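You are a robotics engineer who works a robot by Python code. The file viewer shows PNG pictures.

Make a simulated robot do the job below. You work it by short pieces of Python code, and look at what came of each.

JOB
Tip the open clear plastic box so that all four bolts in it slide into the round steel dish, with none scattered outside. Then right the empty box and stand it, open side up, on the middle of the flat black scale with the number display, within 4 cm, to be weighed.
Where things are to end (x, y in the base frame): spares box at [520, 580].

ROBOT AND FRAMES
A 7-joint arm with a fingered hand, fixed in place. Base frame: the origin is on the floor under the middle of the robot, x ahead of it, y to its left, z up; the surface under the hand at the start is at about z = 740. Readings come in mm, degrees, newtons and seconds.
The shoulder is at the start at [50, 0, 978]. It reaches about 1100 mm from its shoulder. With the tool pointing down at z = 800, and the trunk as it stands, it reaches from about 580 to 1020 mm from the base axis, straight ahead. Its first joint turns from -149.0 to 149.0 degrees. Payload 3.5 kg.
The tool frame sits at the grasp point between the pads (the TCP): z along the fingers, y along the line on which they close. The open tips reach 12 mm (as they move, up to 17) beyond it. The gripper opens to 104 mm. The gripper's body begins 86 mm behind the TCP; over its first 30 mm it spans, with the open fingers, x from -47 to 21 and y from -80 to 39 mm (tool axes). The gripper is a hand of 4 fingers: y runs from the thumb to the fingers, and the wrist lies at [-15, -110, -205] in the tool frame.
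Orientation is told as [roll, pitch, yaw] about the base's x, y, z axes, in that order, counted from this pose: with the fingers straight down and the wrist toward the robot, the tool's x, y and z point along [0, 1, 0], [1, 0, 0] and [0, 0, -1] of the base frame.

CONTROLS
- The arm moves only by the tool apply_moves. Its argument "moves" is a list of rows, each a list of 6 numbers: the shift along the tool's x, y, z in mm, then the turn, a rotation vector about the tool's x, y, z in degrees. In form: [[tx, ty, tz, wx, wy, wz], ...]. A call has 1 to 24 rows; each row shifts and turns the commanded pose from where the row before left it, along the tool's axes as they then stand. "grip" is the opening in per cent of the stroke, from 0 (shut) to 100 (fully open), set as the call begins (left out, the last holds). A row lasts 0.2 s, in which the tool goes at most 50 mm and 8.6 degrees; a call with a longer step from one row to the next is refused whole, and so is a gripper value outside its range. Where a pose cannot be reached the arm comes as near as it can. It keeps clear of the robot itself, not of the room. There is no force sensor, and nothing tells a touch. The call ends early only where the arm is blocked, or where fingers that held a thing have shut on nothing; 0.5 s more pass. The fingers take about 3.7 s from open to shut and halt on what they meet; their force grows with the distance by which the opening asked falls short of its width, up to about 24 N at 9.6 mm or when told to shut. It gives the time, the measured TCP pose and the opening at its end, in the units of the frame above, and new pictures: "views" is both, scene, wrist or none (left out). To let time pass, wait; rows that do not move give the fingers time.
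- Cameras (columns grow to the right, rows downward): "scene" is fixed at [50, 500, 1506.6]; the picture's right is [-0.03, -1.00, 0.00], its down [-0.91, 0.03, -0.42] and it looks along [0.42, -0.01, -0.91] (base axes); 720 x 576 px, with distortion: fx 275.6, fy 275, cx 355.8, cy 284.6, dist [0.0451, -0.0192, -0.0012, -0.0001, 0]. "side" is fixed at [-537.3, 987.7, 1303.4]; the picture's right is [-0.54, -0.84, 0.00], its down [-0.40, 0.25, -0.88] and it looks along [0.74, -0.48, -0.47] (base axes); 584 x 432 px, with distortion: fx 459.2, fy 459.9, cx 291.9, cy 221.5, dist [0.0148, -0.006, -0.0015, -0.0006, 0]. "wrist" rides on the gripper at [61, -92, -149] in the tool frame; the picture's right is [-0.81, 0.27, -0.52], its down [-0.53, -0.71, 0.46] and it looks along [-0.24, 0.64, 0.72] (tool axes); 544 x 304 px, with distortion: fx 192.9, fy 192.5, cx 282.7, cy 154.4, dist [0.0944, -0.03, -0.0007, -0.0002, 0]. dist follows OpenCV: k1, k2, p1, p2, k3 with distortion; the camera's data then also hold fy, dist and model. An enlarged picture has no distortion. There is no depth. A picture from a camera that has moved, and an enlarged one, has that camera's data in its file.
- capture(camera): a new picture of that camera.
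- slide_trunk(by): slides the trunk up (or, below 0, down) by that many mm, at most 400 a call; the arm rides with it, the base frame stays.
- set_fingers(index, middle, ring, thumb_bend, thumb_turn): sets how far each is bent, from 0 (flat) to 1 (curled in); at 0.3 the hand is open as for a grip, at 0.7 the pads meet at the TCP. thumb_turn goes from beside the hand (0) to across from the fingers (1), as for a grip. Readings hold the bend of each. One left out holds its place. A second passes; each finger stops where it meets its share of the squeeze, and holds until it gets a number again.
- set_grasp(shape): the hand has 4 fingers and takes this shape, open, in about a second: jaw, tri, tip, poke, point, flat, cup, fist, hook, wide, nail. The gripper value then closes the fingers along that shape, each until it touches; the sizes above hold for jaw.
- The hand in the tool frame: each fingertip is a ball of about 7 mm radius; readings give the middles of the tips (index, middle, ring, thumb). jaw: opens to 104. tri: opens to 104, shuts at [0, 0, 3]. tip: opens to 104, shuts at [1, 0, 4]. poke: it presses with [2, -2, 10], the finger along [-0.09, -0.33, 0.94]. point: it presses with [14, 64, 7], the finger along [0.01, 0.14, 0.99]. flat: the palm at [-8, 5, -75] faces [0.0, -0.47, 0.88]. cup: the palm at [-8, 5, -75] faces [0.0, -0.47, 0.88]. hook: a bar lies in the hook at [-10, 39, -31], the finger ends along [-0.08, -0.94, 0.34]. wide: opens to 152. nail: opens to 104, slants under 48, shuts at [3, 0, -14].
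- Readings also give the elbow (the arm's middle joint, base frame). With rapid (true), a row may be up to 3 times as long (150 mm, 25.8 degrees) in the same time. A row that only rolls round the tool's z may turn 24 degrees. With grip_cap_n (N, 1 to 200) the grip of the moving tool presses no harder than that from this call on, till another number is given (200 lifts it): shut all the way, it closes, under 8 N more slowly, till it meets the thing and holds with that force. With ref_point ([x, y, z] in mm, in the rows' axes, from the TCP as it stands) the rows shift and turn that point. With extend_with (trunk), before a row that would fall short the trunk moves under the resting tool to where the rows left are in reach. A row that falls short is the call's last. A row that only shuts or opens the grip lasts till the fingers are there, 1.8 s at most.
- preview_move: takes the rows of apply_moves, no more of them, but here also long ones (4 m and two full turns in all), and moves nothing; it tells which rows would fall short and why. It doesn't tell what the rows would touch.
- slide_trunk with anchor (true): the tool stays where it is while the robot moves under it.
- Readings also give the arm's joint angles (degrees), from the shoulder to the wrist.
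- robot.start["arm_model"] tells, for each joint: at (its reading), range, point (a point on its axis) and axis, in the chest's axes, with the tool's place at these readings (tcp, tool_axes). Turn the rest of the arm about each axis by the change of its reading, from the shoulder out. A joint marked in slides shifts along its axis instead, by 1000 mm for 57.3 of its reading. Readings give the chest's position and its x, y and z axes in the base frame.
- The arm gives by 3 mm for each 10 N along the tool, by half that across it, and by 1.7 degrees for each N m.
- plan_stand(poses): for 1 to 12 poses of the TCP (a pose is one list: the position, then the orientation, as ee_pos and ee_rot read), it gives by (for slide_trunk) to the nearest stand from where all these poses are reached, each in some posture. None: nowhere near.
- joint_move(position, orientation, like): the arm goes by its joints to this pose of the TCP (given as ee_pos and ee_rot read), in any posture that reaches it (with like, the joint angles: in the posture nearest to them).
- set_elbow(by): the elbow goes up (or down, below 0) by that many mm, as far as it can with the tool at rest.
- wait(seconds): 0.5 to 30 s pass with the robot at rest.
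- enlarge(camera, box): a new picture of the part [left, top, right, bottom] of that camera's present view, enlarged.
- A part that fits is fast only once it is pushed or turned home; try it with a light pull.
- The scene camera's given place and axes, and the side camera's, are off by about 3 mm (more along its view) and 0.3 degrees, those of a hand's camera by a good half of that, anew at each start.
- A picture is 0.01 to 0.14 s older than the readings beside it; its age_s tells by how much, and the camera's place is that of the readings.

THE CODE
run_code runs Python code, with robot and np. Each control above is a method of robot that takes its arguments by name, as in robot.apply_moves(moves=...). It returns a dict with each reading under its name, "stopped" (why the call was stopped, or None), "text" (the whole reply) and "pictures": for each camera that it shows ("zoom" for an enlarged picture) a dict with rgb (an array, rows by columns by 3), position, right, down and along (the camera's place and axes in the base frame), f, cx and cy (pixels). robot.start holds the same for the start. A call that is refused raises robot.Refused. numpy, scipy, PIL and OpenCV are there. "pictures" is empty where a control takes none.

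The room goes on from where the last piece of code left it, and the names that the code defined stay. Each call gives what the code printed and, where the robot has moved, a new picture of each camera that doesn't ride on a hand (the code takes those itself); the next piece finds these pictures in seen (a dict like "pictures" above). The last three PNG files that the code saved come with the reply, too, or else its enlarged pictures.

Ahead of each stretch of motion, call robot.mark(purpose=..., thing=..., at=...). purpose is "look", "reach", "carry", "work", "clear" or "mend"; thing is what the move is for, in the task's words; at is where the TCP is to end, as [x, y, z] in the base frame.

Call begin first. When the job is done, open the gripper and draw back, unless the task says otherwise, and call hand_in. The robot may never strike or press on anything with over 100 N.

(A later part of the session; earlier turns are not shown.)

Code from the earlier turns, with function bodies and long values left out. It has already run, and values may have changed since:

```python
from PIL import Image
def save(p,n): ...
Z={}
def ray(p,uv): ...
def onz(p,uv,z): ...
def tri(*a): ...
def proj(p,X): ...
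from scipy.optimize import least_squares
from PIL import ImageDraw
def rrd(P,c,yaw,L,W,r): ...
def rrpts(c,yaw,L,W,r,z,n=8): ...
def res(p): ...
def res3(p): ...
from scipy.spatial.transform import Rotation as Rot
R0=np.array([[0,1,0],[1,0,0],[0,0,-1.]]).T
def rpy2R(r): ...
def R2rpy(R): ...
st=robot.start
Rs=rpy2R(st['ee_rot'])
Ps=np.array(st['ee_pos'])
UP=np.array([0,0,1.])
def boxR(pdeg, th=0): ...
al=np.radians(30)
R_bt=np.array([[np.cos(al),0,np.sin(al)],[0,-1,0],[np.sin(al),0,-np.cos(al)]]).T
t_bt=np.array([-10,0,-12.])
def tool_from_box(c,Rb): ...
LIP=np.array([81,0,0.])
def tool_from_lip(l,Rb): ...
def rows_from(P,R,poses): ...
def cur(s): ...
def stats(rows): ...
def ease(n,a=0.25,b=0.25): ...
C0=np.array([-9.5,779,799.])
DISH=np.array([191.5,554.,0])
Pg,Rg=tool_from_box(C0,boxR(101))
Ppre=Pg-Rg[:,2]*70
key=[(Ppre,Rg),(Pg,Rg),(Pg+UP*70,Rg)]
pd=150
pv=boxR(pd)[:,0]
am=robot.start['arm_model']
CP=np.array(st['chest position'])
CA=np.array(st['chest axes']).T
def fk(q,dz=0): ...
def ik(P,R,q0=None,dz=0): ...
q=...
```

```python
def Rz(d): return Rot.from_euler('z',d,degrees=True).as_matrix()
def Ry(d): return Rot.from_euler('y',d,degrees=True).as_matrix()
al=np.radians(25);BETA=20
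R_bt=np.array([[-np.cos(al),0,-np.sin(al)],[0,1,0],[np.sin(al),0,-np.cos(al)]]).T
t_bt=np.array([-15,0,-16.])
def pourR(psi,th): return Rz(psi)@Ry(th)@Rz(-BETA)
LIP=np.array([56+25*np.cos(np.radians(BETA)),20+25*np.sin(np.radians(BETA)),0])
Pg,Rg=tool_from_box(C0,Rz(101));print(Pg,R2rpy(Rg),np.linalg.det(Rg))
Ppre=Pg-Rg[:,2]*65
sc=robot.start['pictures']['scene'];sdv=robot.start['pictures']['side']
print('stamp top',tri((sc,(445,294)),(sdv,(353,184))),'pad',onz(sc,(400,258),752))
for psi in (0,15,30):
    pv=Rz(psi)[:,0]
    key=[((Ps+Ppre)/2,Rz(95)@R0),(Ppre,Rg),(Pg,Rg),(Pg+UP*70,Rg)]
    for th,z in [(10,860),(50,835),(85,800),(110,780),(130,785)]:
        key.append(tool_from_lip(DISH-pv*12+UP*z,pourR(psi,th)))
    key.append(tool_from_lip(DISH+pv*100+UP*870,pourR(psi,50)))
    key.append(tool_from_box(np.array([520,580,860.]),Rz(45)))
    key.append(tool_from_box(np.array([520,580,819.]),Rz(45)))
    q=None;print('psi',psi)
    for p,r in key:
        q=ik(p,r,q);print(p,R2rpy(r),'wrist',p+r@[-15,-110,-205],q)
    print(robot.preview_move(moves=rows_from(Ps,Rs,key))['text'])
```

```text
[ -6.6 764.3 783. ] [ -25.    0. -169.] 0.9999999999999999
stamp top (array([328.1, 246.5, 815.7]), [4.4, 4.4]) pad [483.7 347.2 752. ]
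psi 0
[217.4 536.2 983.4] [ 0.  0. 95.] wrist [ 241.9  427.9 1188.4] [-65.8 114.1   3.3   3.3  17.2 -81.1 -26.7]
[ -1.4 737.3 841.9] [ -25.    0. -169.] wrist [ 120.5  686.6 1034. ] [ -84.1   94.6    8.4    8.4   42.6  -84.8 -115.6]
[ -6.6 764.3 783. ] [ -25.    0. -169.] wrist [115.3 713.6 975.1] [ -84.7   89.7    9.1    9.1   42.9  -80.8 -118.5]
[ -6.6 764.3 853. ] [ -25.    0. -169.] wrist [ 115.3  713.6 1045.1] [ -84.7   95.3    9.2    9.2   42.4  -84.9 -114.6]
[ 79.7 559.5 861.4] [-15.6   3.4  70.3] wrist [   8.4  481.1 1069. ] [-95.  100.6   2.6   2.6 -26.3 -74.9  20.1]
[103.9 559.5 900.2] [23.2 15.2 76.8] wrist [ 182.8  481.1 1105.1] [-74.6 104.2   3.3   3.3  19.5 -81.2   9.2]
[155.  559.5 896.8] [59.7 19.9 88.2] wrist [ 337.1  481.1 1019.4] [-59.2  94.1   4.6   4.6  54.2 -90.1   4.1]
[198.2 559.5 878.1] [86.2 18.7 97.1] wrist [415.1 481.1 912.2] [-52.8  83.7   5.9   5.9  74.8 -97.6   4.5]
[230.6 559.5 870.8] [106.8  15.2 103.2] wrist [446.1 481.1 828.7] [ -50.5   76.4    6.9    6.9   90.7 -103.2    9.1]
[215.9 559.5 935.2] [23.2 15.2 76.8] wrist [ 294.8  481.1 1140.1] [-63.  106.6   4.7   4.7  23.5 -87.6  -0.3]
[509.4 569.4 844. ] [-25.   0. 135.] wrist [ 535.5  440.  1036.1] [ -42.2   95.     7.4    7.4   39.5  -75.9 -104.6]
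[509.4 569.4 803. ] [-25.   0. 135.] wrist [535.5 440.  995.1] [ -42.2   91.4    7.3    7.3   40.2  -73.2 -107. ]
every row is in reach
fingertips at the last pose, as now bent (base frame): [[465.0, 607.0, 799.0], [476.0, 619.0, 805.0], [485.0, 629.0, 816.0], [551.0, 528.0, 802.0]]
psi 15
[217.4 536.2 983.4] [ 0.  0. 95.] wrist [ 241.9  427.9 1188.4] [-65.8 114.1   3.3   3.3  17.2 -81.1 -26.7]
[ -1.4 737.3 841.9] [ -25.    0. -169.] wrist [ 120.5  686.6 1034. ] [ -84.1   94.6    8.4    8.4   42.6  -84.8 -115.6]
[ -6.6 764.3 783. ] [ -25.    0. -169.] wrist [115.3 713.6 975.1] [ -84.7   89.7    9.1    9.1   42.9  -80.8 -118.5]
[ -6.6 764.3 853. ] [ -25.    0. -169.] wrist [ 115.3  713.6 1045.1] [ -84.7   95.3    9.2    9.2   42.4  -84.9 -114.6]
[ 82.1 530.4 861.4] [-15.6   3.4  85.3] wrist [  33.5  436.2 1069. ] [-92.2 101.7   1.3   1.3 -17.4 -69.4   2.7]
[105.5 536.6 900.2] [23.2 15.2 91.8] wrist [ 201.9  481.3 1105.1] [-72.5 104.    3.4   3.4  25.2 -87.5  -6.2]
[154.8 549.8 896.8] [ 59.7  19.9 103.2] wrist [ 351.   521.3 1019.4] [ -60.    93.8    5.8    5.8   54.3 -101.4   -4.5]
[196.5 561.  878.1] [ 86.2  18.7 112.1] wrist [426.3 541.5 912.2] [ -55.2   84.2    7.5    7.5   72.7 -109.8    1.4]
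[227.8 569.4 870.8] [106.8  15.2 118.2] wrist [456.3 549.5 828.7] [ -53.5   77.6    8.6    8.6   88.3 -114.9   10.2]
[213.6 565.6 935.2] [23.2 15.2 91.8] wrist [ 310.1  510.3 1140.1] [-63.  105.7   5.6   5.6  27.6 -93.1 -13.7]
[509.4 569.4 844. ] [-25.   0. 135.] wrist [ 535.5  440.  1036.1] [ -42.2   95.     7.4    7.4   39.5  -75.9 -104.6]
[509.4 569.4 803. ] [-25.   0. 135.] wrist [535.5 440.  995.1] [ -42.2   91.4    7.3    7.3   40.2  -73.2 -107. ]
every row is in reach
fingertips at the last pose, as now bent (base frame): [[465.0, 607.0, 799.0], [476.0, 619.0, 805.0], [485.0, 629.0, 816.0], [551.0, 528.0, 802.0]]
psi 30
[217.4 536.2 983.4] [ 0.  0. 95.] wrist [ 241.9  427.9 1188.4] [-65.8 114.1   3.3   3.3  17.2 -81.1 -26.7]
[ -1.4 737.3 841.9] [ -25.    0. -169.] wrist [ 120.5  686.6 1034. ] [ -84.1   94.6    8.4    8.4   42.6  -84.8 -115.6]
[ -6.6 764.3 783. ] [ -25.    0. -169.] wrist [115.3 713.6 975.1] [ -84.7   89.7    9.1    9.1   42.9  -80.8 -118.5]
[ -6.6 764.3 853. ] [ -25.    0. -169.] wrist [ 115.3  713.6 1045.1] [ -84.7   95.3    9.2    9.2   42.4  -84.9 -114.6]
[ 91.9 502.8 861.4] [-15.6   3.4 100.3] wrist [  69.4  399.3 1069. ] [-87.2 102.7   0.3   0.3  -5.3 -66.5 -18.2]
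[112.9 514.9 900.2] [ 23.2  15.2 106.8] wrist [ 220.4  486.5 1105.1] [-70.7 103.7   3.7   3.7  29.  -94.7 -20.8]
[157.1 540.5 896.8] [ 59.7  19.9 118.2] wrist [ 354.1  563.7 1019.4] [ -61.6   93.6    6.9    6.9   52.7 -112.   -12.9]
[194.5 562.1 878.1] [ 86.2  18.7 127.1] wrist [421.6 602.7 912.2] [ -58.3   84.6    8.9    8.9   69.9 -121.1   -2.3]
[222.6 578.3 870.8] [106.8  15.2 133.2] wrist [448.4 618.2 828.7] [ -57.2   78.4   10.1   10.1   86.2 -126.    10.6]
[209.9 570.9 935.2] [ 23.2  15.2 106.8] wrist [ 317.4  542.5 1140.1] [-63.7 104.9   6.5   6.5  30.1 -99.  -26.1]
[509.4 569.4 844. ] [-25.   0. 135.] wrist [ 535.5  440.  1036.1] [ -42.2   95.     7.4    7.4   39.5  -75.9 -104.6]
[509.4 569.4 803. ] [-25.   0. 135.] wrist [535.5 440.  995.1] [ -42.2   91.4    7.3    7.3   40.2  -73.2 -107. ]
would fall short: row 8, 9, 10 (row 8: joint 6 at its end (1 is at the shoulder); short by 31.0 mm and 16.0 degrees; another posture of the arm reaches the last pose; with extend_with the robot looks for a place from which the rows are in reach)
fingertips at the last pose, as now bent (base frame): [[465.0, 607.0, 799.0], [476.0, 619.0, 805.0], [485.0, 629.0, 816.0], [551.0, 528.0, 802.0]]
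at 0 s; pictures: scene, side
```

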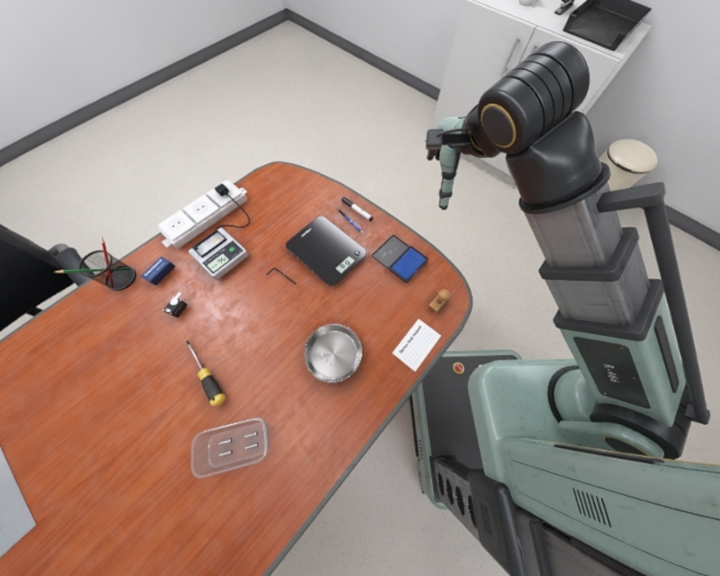

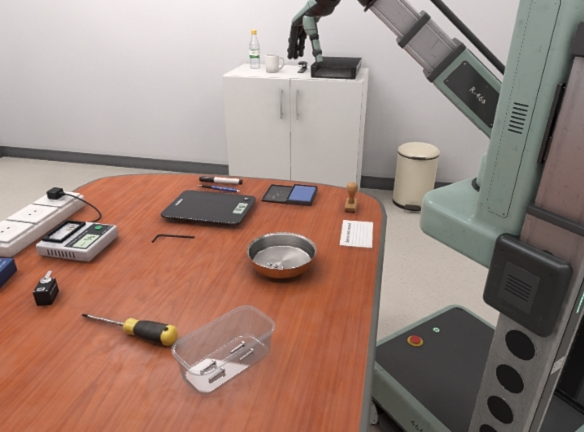

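```python
def Rbt(a):
    a=np.radians(a);return np.array([[-np.cos(a),0,-np.sin(a)],[0,1,0],[np.sin(a),0,-np.cos(a)]]).T
R_bt=Rbt(28);t_bt=np.array([-15,0,-17.])
Pg,Rg=tool_from_box(C0,Rz(101))
P1=Pg-Rg[:,2]*110
e=ease(24,0.12,0.12);e2=ease(24,0.25,0.3)
poses=[]
for a,b in zip(e,e2):
    mid=np.array([260,680,1000.])
    p=(1-b)**2*Ps+2*b*(1-b)*mid+b*b*P1
    poses.append((p,Rz(-90+178*a)@Rbt(26*a)))
rows=rows_from(Ps,Rs,poses);stats(rows)
pr=robot.preview_move(moves=rows);print(pr['text'])
if 'every row is in reach' in pr['text']:
    robot.mark(purpose='reach',thing='clear plastic box',at=[float(x) for x in Pg])
    s=robot.set_grasp(shape='wide');print(s['text'])
    s=robot.apply_moves(moves=rows,grip=88,views='wrist');print(s['text'])
    W1=s['pictures']['wrist']
    Z['w1']=robot.enlarge(camera='wrist',box=[90,60,400,304])['pictures']['zoom']
    def overlay(p,name,polys,pts=None,k=2):
        im=Image.fromarray(p['rgb']).resize((p['rgb'].shape[1]*k,p['rgb'].shape[0]*k),Image.LANCZOS);d=ImageDraw.Draw(im)
        for P in polys:
            q=(proj(p,P)+.5)*k;d.line([tuple(a) for a in q]+[tuple(q[0])],fill='lime')
        if pts is not None:
            for a in (proj(p,pts)+.5)*k:d.ellipse([a[0]-3,a[1]-3,a[0]+3,a[1]+3],fill='red')
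        im.save(name)
    RIM=rrpts(np.zeros(2),0,162,89.5,25,0)
    overlay(Z['w1'],'w1.png',[RIM@Rz(101).T+C0])
```

```text
n 24 mm [ 3.9 11.6 19.1 26.4 33.2 39.5 41.8 40.5 39.3 38.1 37.1 36.1 35.3 34.5
 33.9 33.4 33.  29.6 25.  20.4 15.9 11.4  6.8  2.3] deg [1.4 4.4 7.4 8.5 8.5 8.5 8.5 8.5 8.5 8.5 8.5 8.5 8.5 8.5 8.5 8.5 8.5 8.5
 8.5 8.5 8.5 7.4 4.4 1.5]
every row is in reach
fingertips at the last pose, as now bent (base frame): [[-55.0, 711.0, 876.0], [-55.0, 727.0, 883.0], [-55.0, 741.0, 894.0], [62.0, 712.0, 880.0]]
clock: 0.9
ee_pos: [436.5, 334.8, 1125.2]
ee_rot: [-0.2, -0.2, 0.0]
grip_width: 147.3
shape: wide
bend: [0.14, 0.18, 0.16, 0.0, 1.0]
fingertips: [[5.9, 82.1, -12.4], [-10.8, 80.2, -11.1], [-27.7, 79.2, -12.8], [-0.4, -82.3, -13.1]]
joint angles: [-49.2, 130.0, 4.3, 4.3, -27.8, -102.2, 36.3]
elbow: [274.4, 259.4, 1266.9]
trunk travel left (down, up): [-463.0, 247.0]
chest position: [-0.4, 0.4, 978.6]
chest axes: [[1.0, 0.0, 0.0007], [0.0, 1.0, -0.0009], [-0.0007, 0.0009, 1.0]]
clock: 6.3
ee_pos: [1.5, 712.5, 878.8]
ee_rot: [-26.1, -0.3, 177.9]
grip_width: 132.3
shape: wide
bend: [0.22, 0.22, 0.2, 0.0, 1.0]
fingertips: [[5.9, 72.2, -6.3], [-10.4, 73.9, -4.6], [-27.8, 75.3, -9.4], [0.2, -75.4, -6.0]]
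joint angles: [-84.5, 98.4, 6.9, 6.9, 39.8, -78.0, -103.6]
elbow: [100.2, 532.1, 1053.1]
joints allow a turn about the tool's z of: [90.0, -90.0]
trunk travel left (down, up): [-463.0, 247.0]
chest position: [-0.7, 0.8, 978.6]
chest axes: [[1.0, 0.0, 0.001], [0.0, 1.0, -0.0014], [-0.001, 0.0014, 1.0]]
at 6 s; pictures: scene, side, w1.png
```

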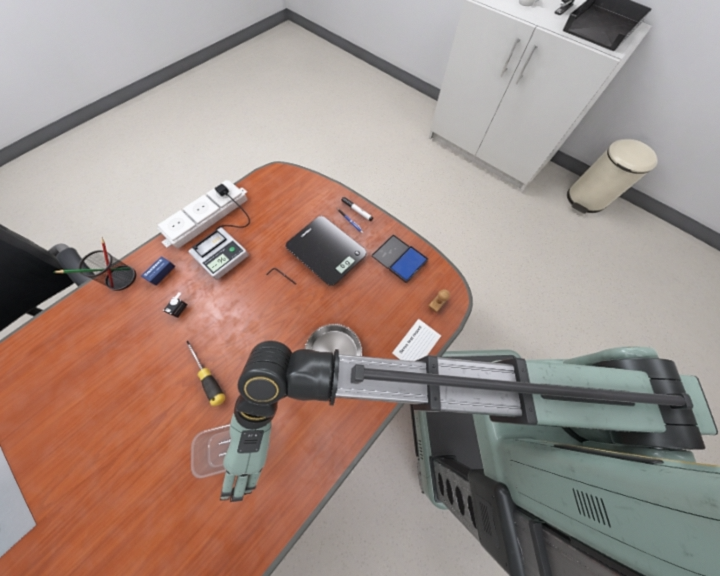

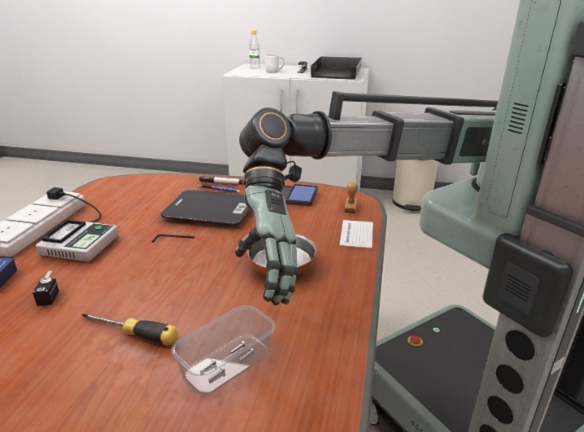

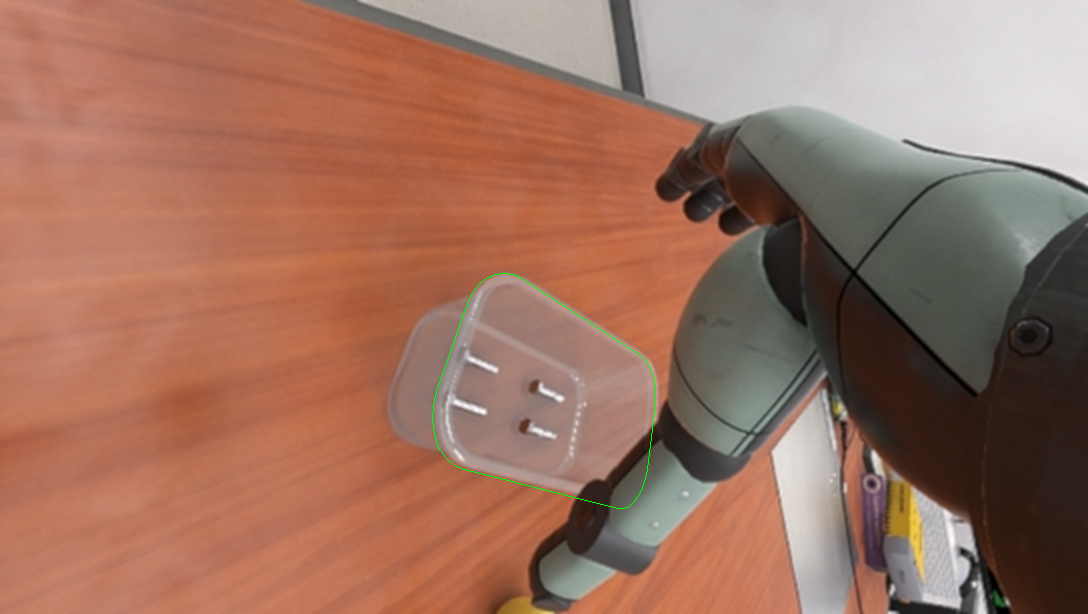

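```python
def slerp(Ra,Rb,t): return Ra@Rot.from_rotvec(Rot.from_matrix(Ra.T@Rb).as_rotvec()*t).as_matrix()
P,R=cur(s)
e=ease(8,0.25,0.45)
poses=[(P+(Pg-P)*a,slerp(R,Rg,min(1,a/0.7))) for a in e]
rows=rows_from(P,R,poses);stats(rows)
s=robot.apply_moves(moves=rows,grip=84,views='wrist');print(s['text'])
def look(c,Rb,tag=''):
    out={}
    for cam,base,m in (('scene',sc,20),('side',sdv,25)):
        pts=np.r_[RIM@Rb.T+c,(RIM-UP*57)@Rb.T+c];q=proj(base,pts)
        bx=[int(q[:,0].min()-m),int(q[:,1].min()-m),int(q[:,0].max()+m),int(q[:,1].max()+m)]
        out[cam]=robot.enlarge(camera=cam,box=bx)['pictures']['zoom']
    out['wrist']=robot.enlarge(camera='wrist',box=[90,60,400,304])['pictures']['zoom']
    for cam in out:
        off=np.array([-1.5,-2.5,0]) if cam=='side' else 0
        overlay(out[cam],cam+tag+'.png',[RIM@Rb.T+c+off])
    return out
L=look(C0,Rz(101))
```

```text
n 8 mm [ 5.3 15.8 21.1 21.1 20.5 14.6  8.8  2.9] deg [0.9 2.7 3.6 3.6 2.4 0.  0.  0. ]
clock: 9.1
ee_pos: [-5.0, 764.6, 785.7]
ee_rot: [-27.7, 0.2, -169.1]
grip_width: 127.8
shape: wide
bend: [0.24, 0.24, 0.22, 0.0, 1.0]
fingertips: [[5.8, 70.6, -4.7], [-10.9, 71.0, -2.7], [-28.0, 71.2, -7.0], [-0.1, -71.2, -5.8]]
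joint angles: [-84.4, 89.8, 8.8, 8.8, 43.9, -79.1, -120.5]
elbow: [111.7, 602.2, 973.5]
joints allow a turn about the tool's z of: [90.0, -70.0]
trunk travel left (down, up): [-463.0, 247.0]
chest position: [-0.7, 0.9, 978.6]
chest axes: [[1.0, 0.0, 0.001], [0.0, 1.0, -0.0015], [-0.001, 0.0015, 1.0]]
at 9 s; pictures: scene, side, scene.png, side.png, wrist.png
```

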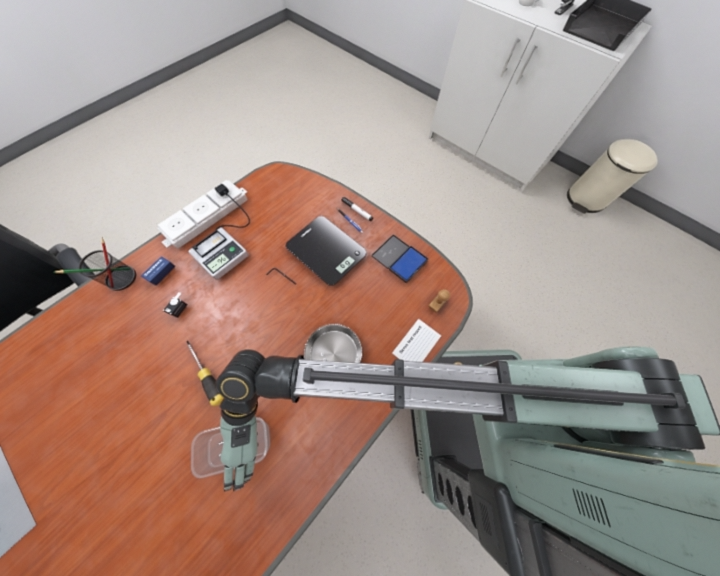

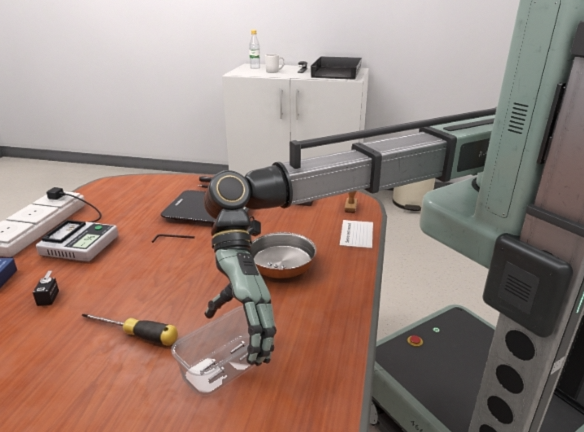

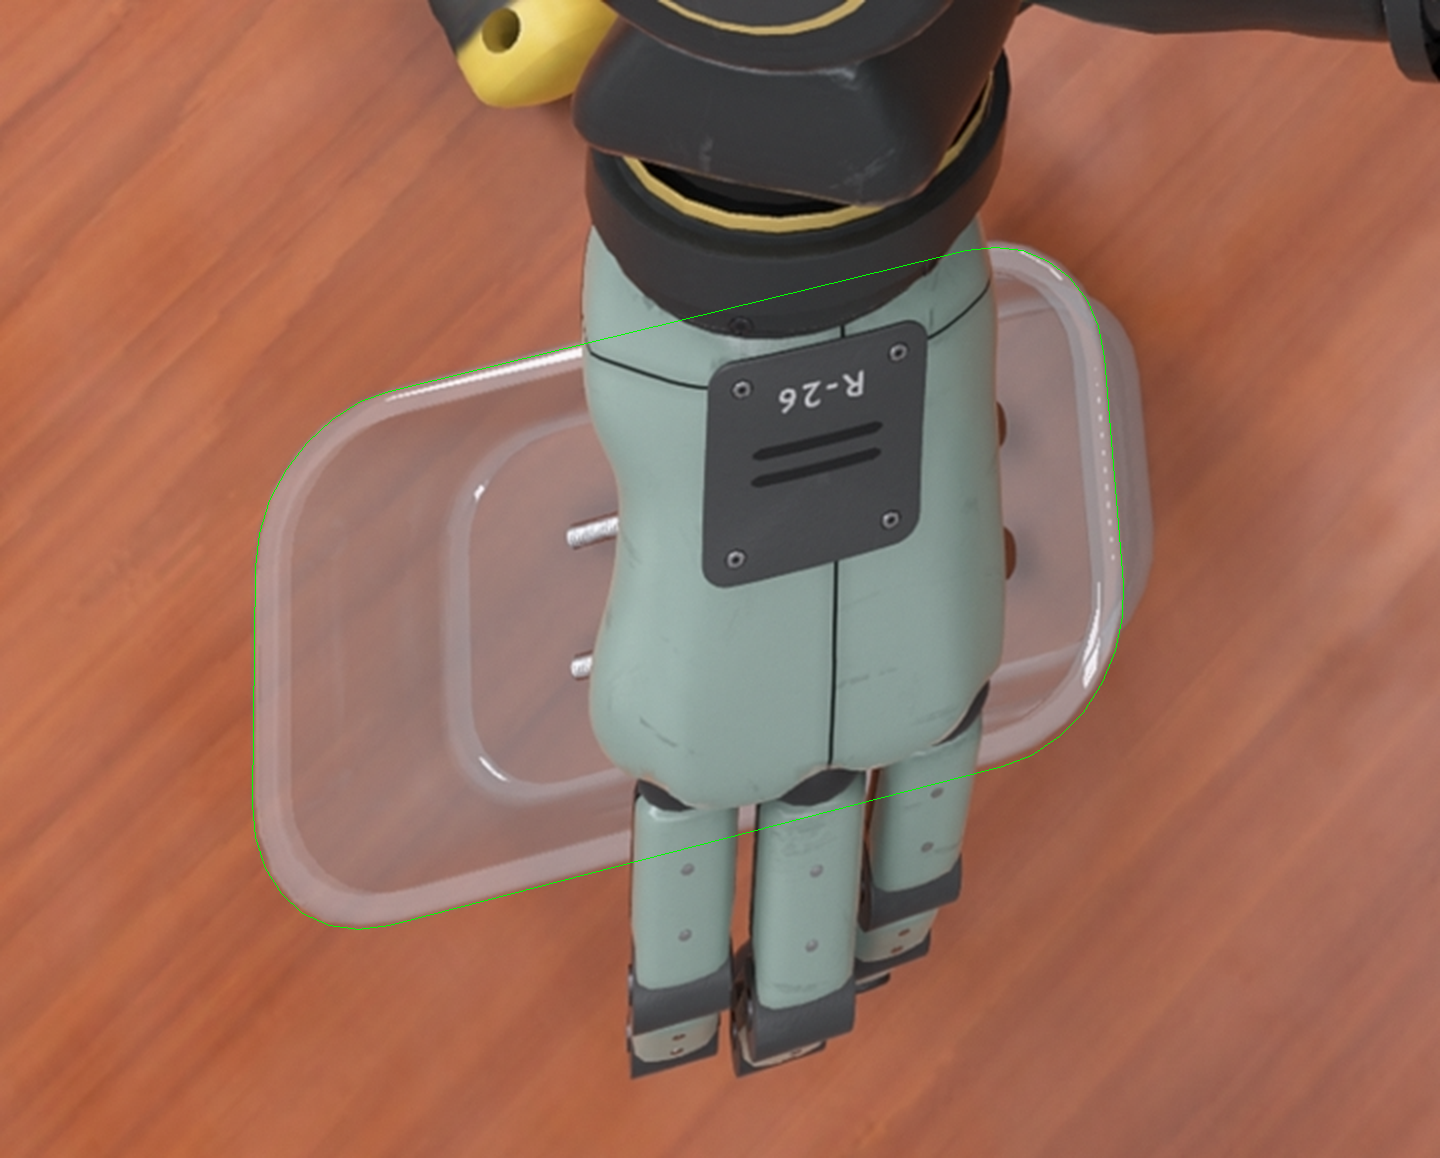

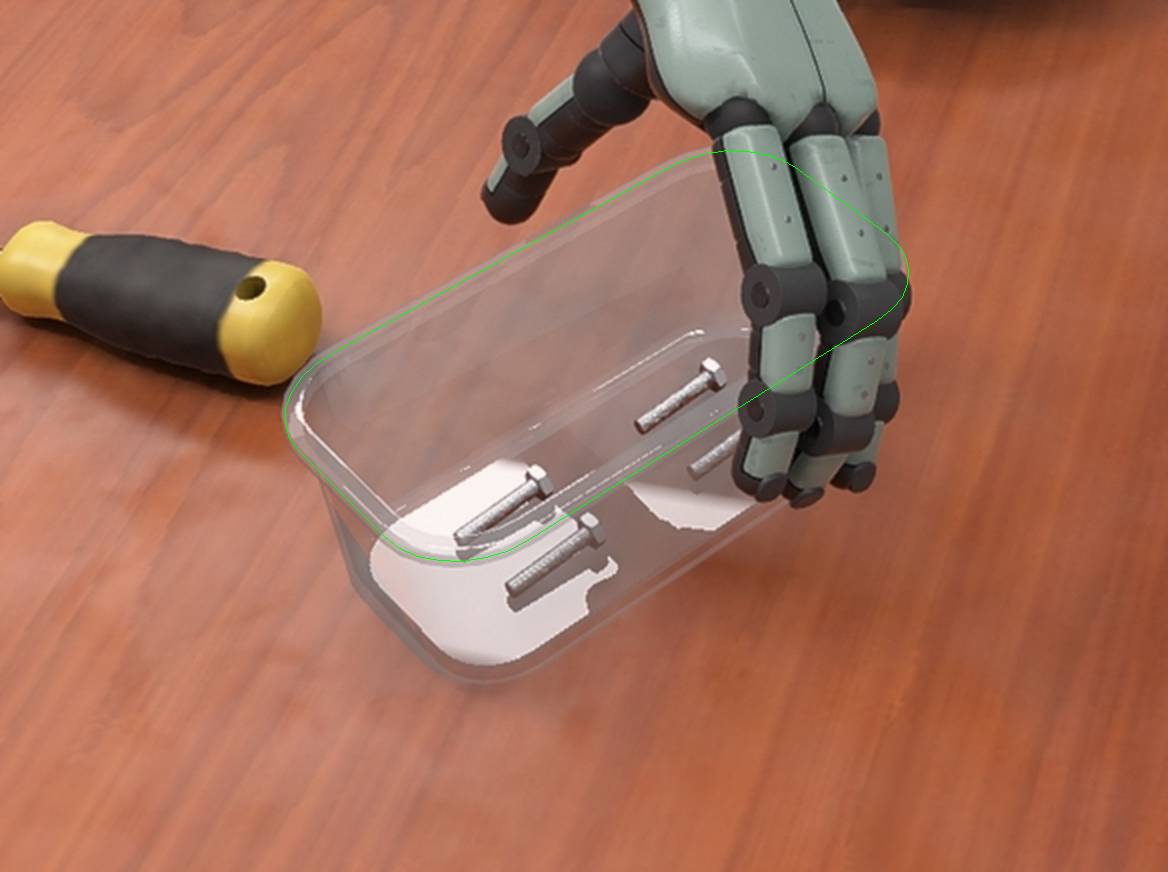

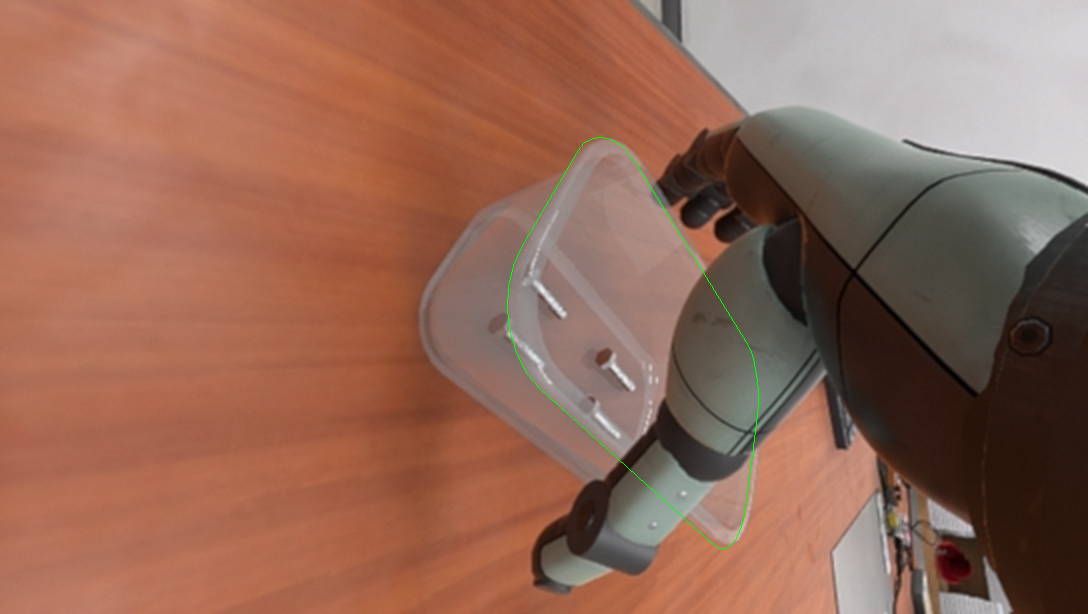

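```python
P,R=cur(s)
tgt=Pg-UP*1.5
poses=[(P+(tgt-P)*a,slerp(R,Rg,a)) for a in (0.5,1)]
rows=rows_from(P,R,poses)+[[0]*6]*7
s=robot.apply_moves(moves=rows,grip=0,grip_cap_n=14,views='wrist');print(s['text'])
L=look(C0,Rz(101))
```

```text
clock: 11.5
ee_pos: [-6.2, 764.6, 781.5]
ee_rot: [-28.2, 0.1, -169.2]
grip_width: 96.0
shape: wide
bend: [0.29, 0.42, 0.38, 0.14, 0.97]
fingertips: [[5.5, 59.0, 2.2], [-11.5, 43.1, 4.5], [-26.8, 48.9, -0.4], [-0.6, -65.4, -0.6]]
joint angles: [-84.4, 89.4, 8.7, 8.7, 44.4, -78.5, -121.1]
elbow: [109.0, 602.3, 972.2]
joints allow a turn about the tool's z of: [90.0, -70.0]
trunk travel left (down, up): [-463.0, 247.0]
chest position: [-0.7, 0.6, 978.6]
chest axes: [[1.0, 0.0, 0.001], [0.0, 1.0, -0.0012], [-0.001, 0.0012, 1.0]]
at 12 s; pictures: scene, side, scene.png, side.png, wrist.png
```

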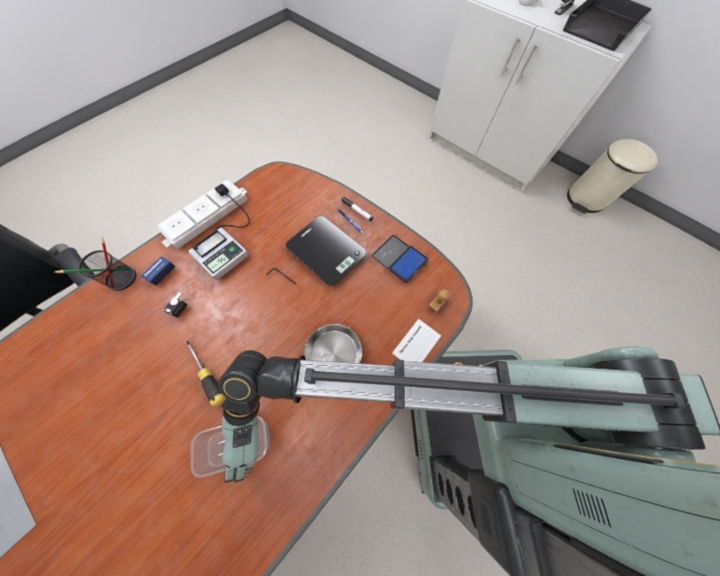

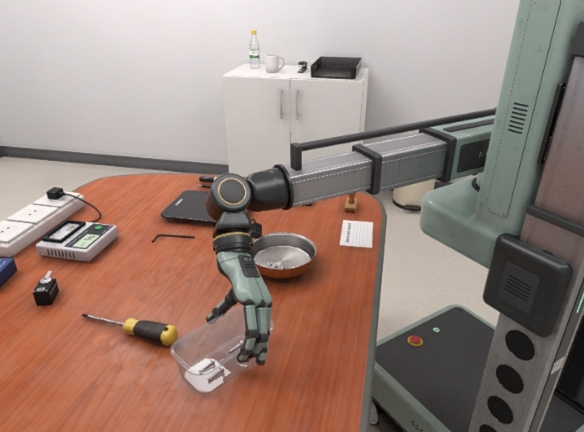

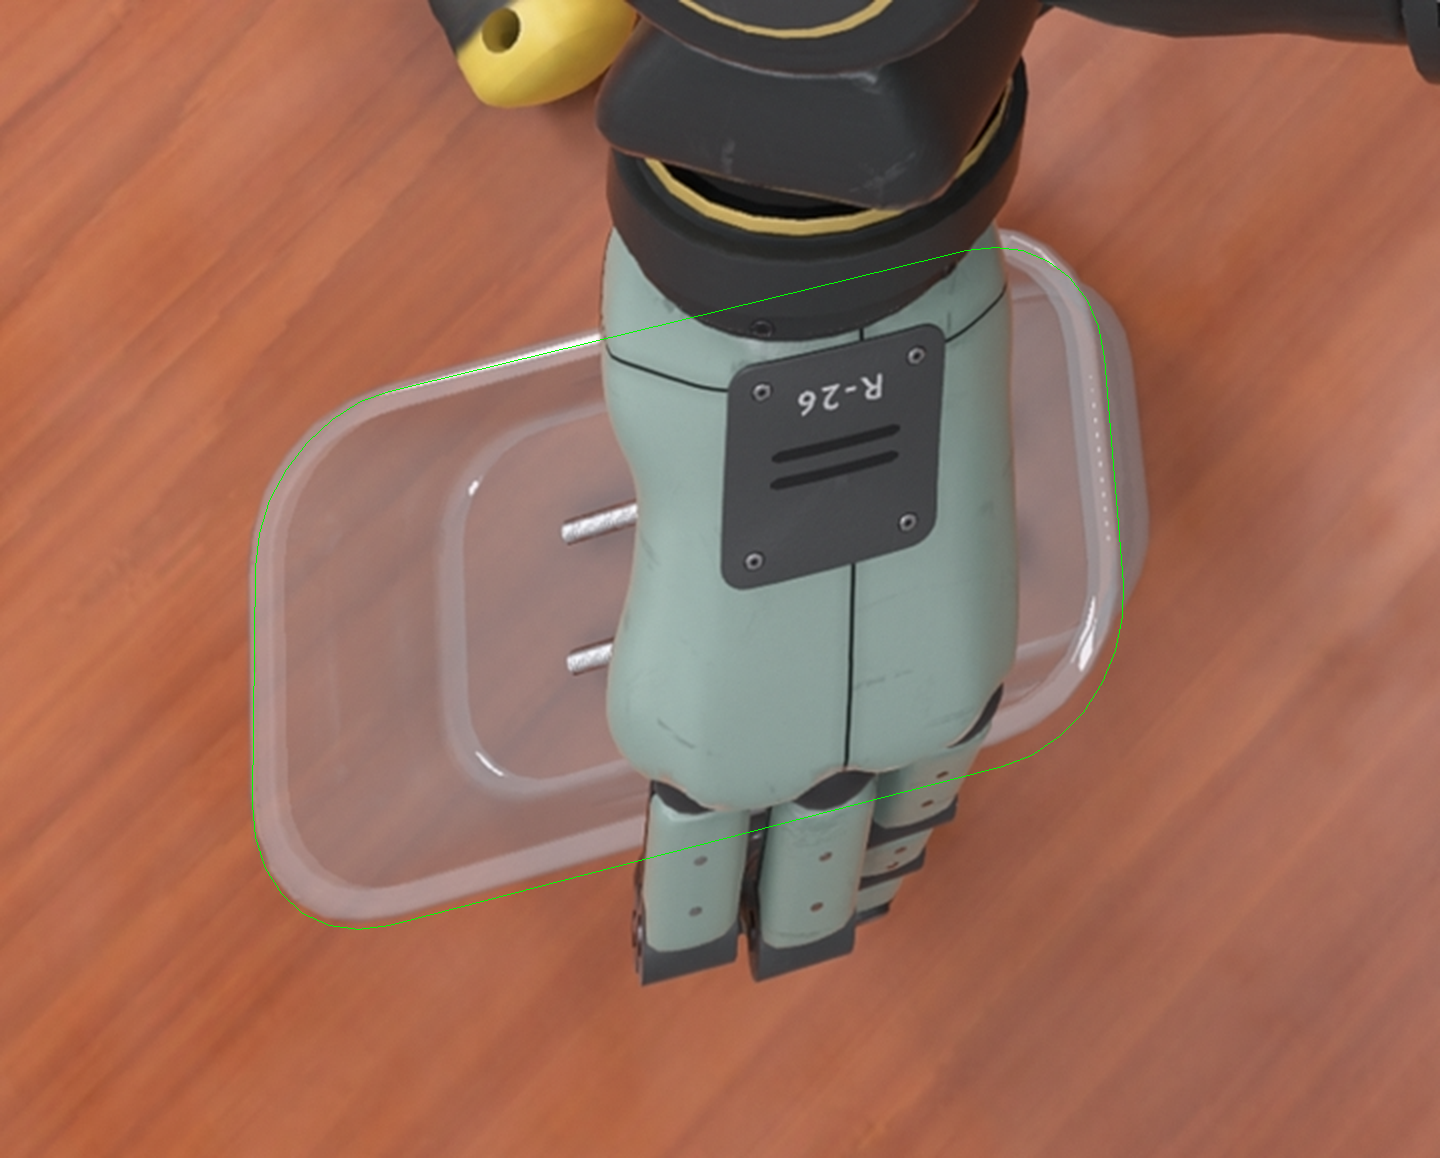

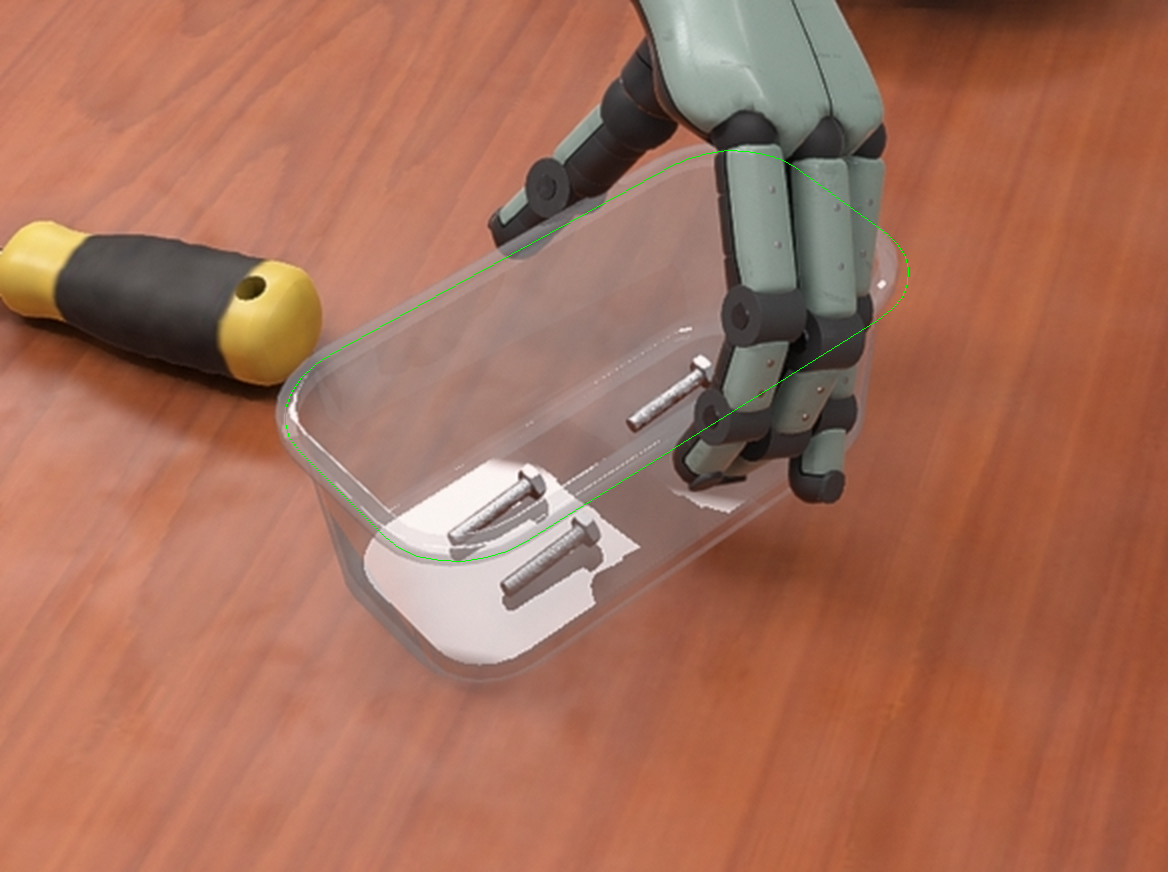

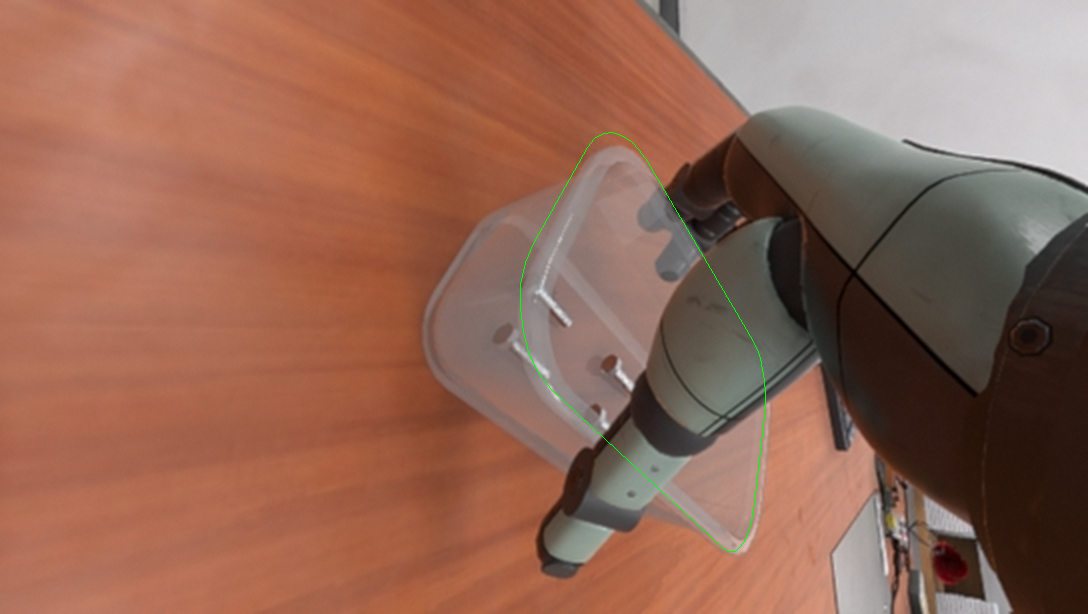

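```python
P,R=cur(s);Pgr,Rgr=P.copy(),R.copy();Lg=L
robot.mark(purpose='carry',thing='clear plastic box with four bolts',at=[100,545,895])
poses=[(P+UP*a,R) for a in (4,12,22,28)]
s=robot.apply_moves(moves=rows_from(P,R,poses),views='wrist');print(s['text'])
P,R=cur(s)
C1=C0+[2,1,0];Rb1=Rz(101.7)
R_bt=Rb1.T@Rgr;t_bt=Rb1.T@(Pgr-C1)
def box_from_tool(P,R):
    Rb=R@R_bt.T;return P-Rb@t_bt,Rb
L=look(*box_from_tool(P,R))
```

```text
clock: 12.9
ee_pos: [-5.5, 764.3, 807.1]
ee_rot: [-28.2, 0.0, -169.2]
grip_width: 86.4
shape: wide
bend: [0.37, 0.44, 0.41, 0.34, 0.99]
fingertips: [[5.7, 49.5, 4.9], [-10.0, 40.9, 3.9], [-26.5, 45.2, -0.2], [-1.2, -56.7, 2.1]]
joint angles: [-84.3, 91.6, 8.7, 8.7, 44.2, -80.2, -119.7]
elbow: [112.3, 600.6, 994.3]
joints allow a turn about the tool's z of: [90.0, -70.0]
trunk travel left (down, up): [-463.0, 247.0]
chest position: [-0.4, 1.5, 977.6]
chest axes: [[1.0, 0.0, 0.001], [0.0, 1.0, -0.0016], [-0.001, 0.0016, 1.0]]
at 13 s; pictures: scene, side, scene.png, side.png, wrist.png
```

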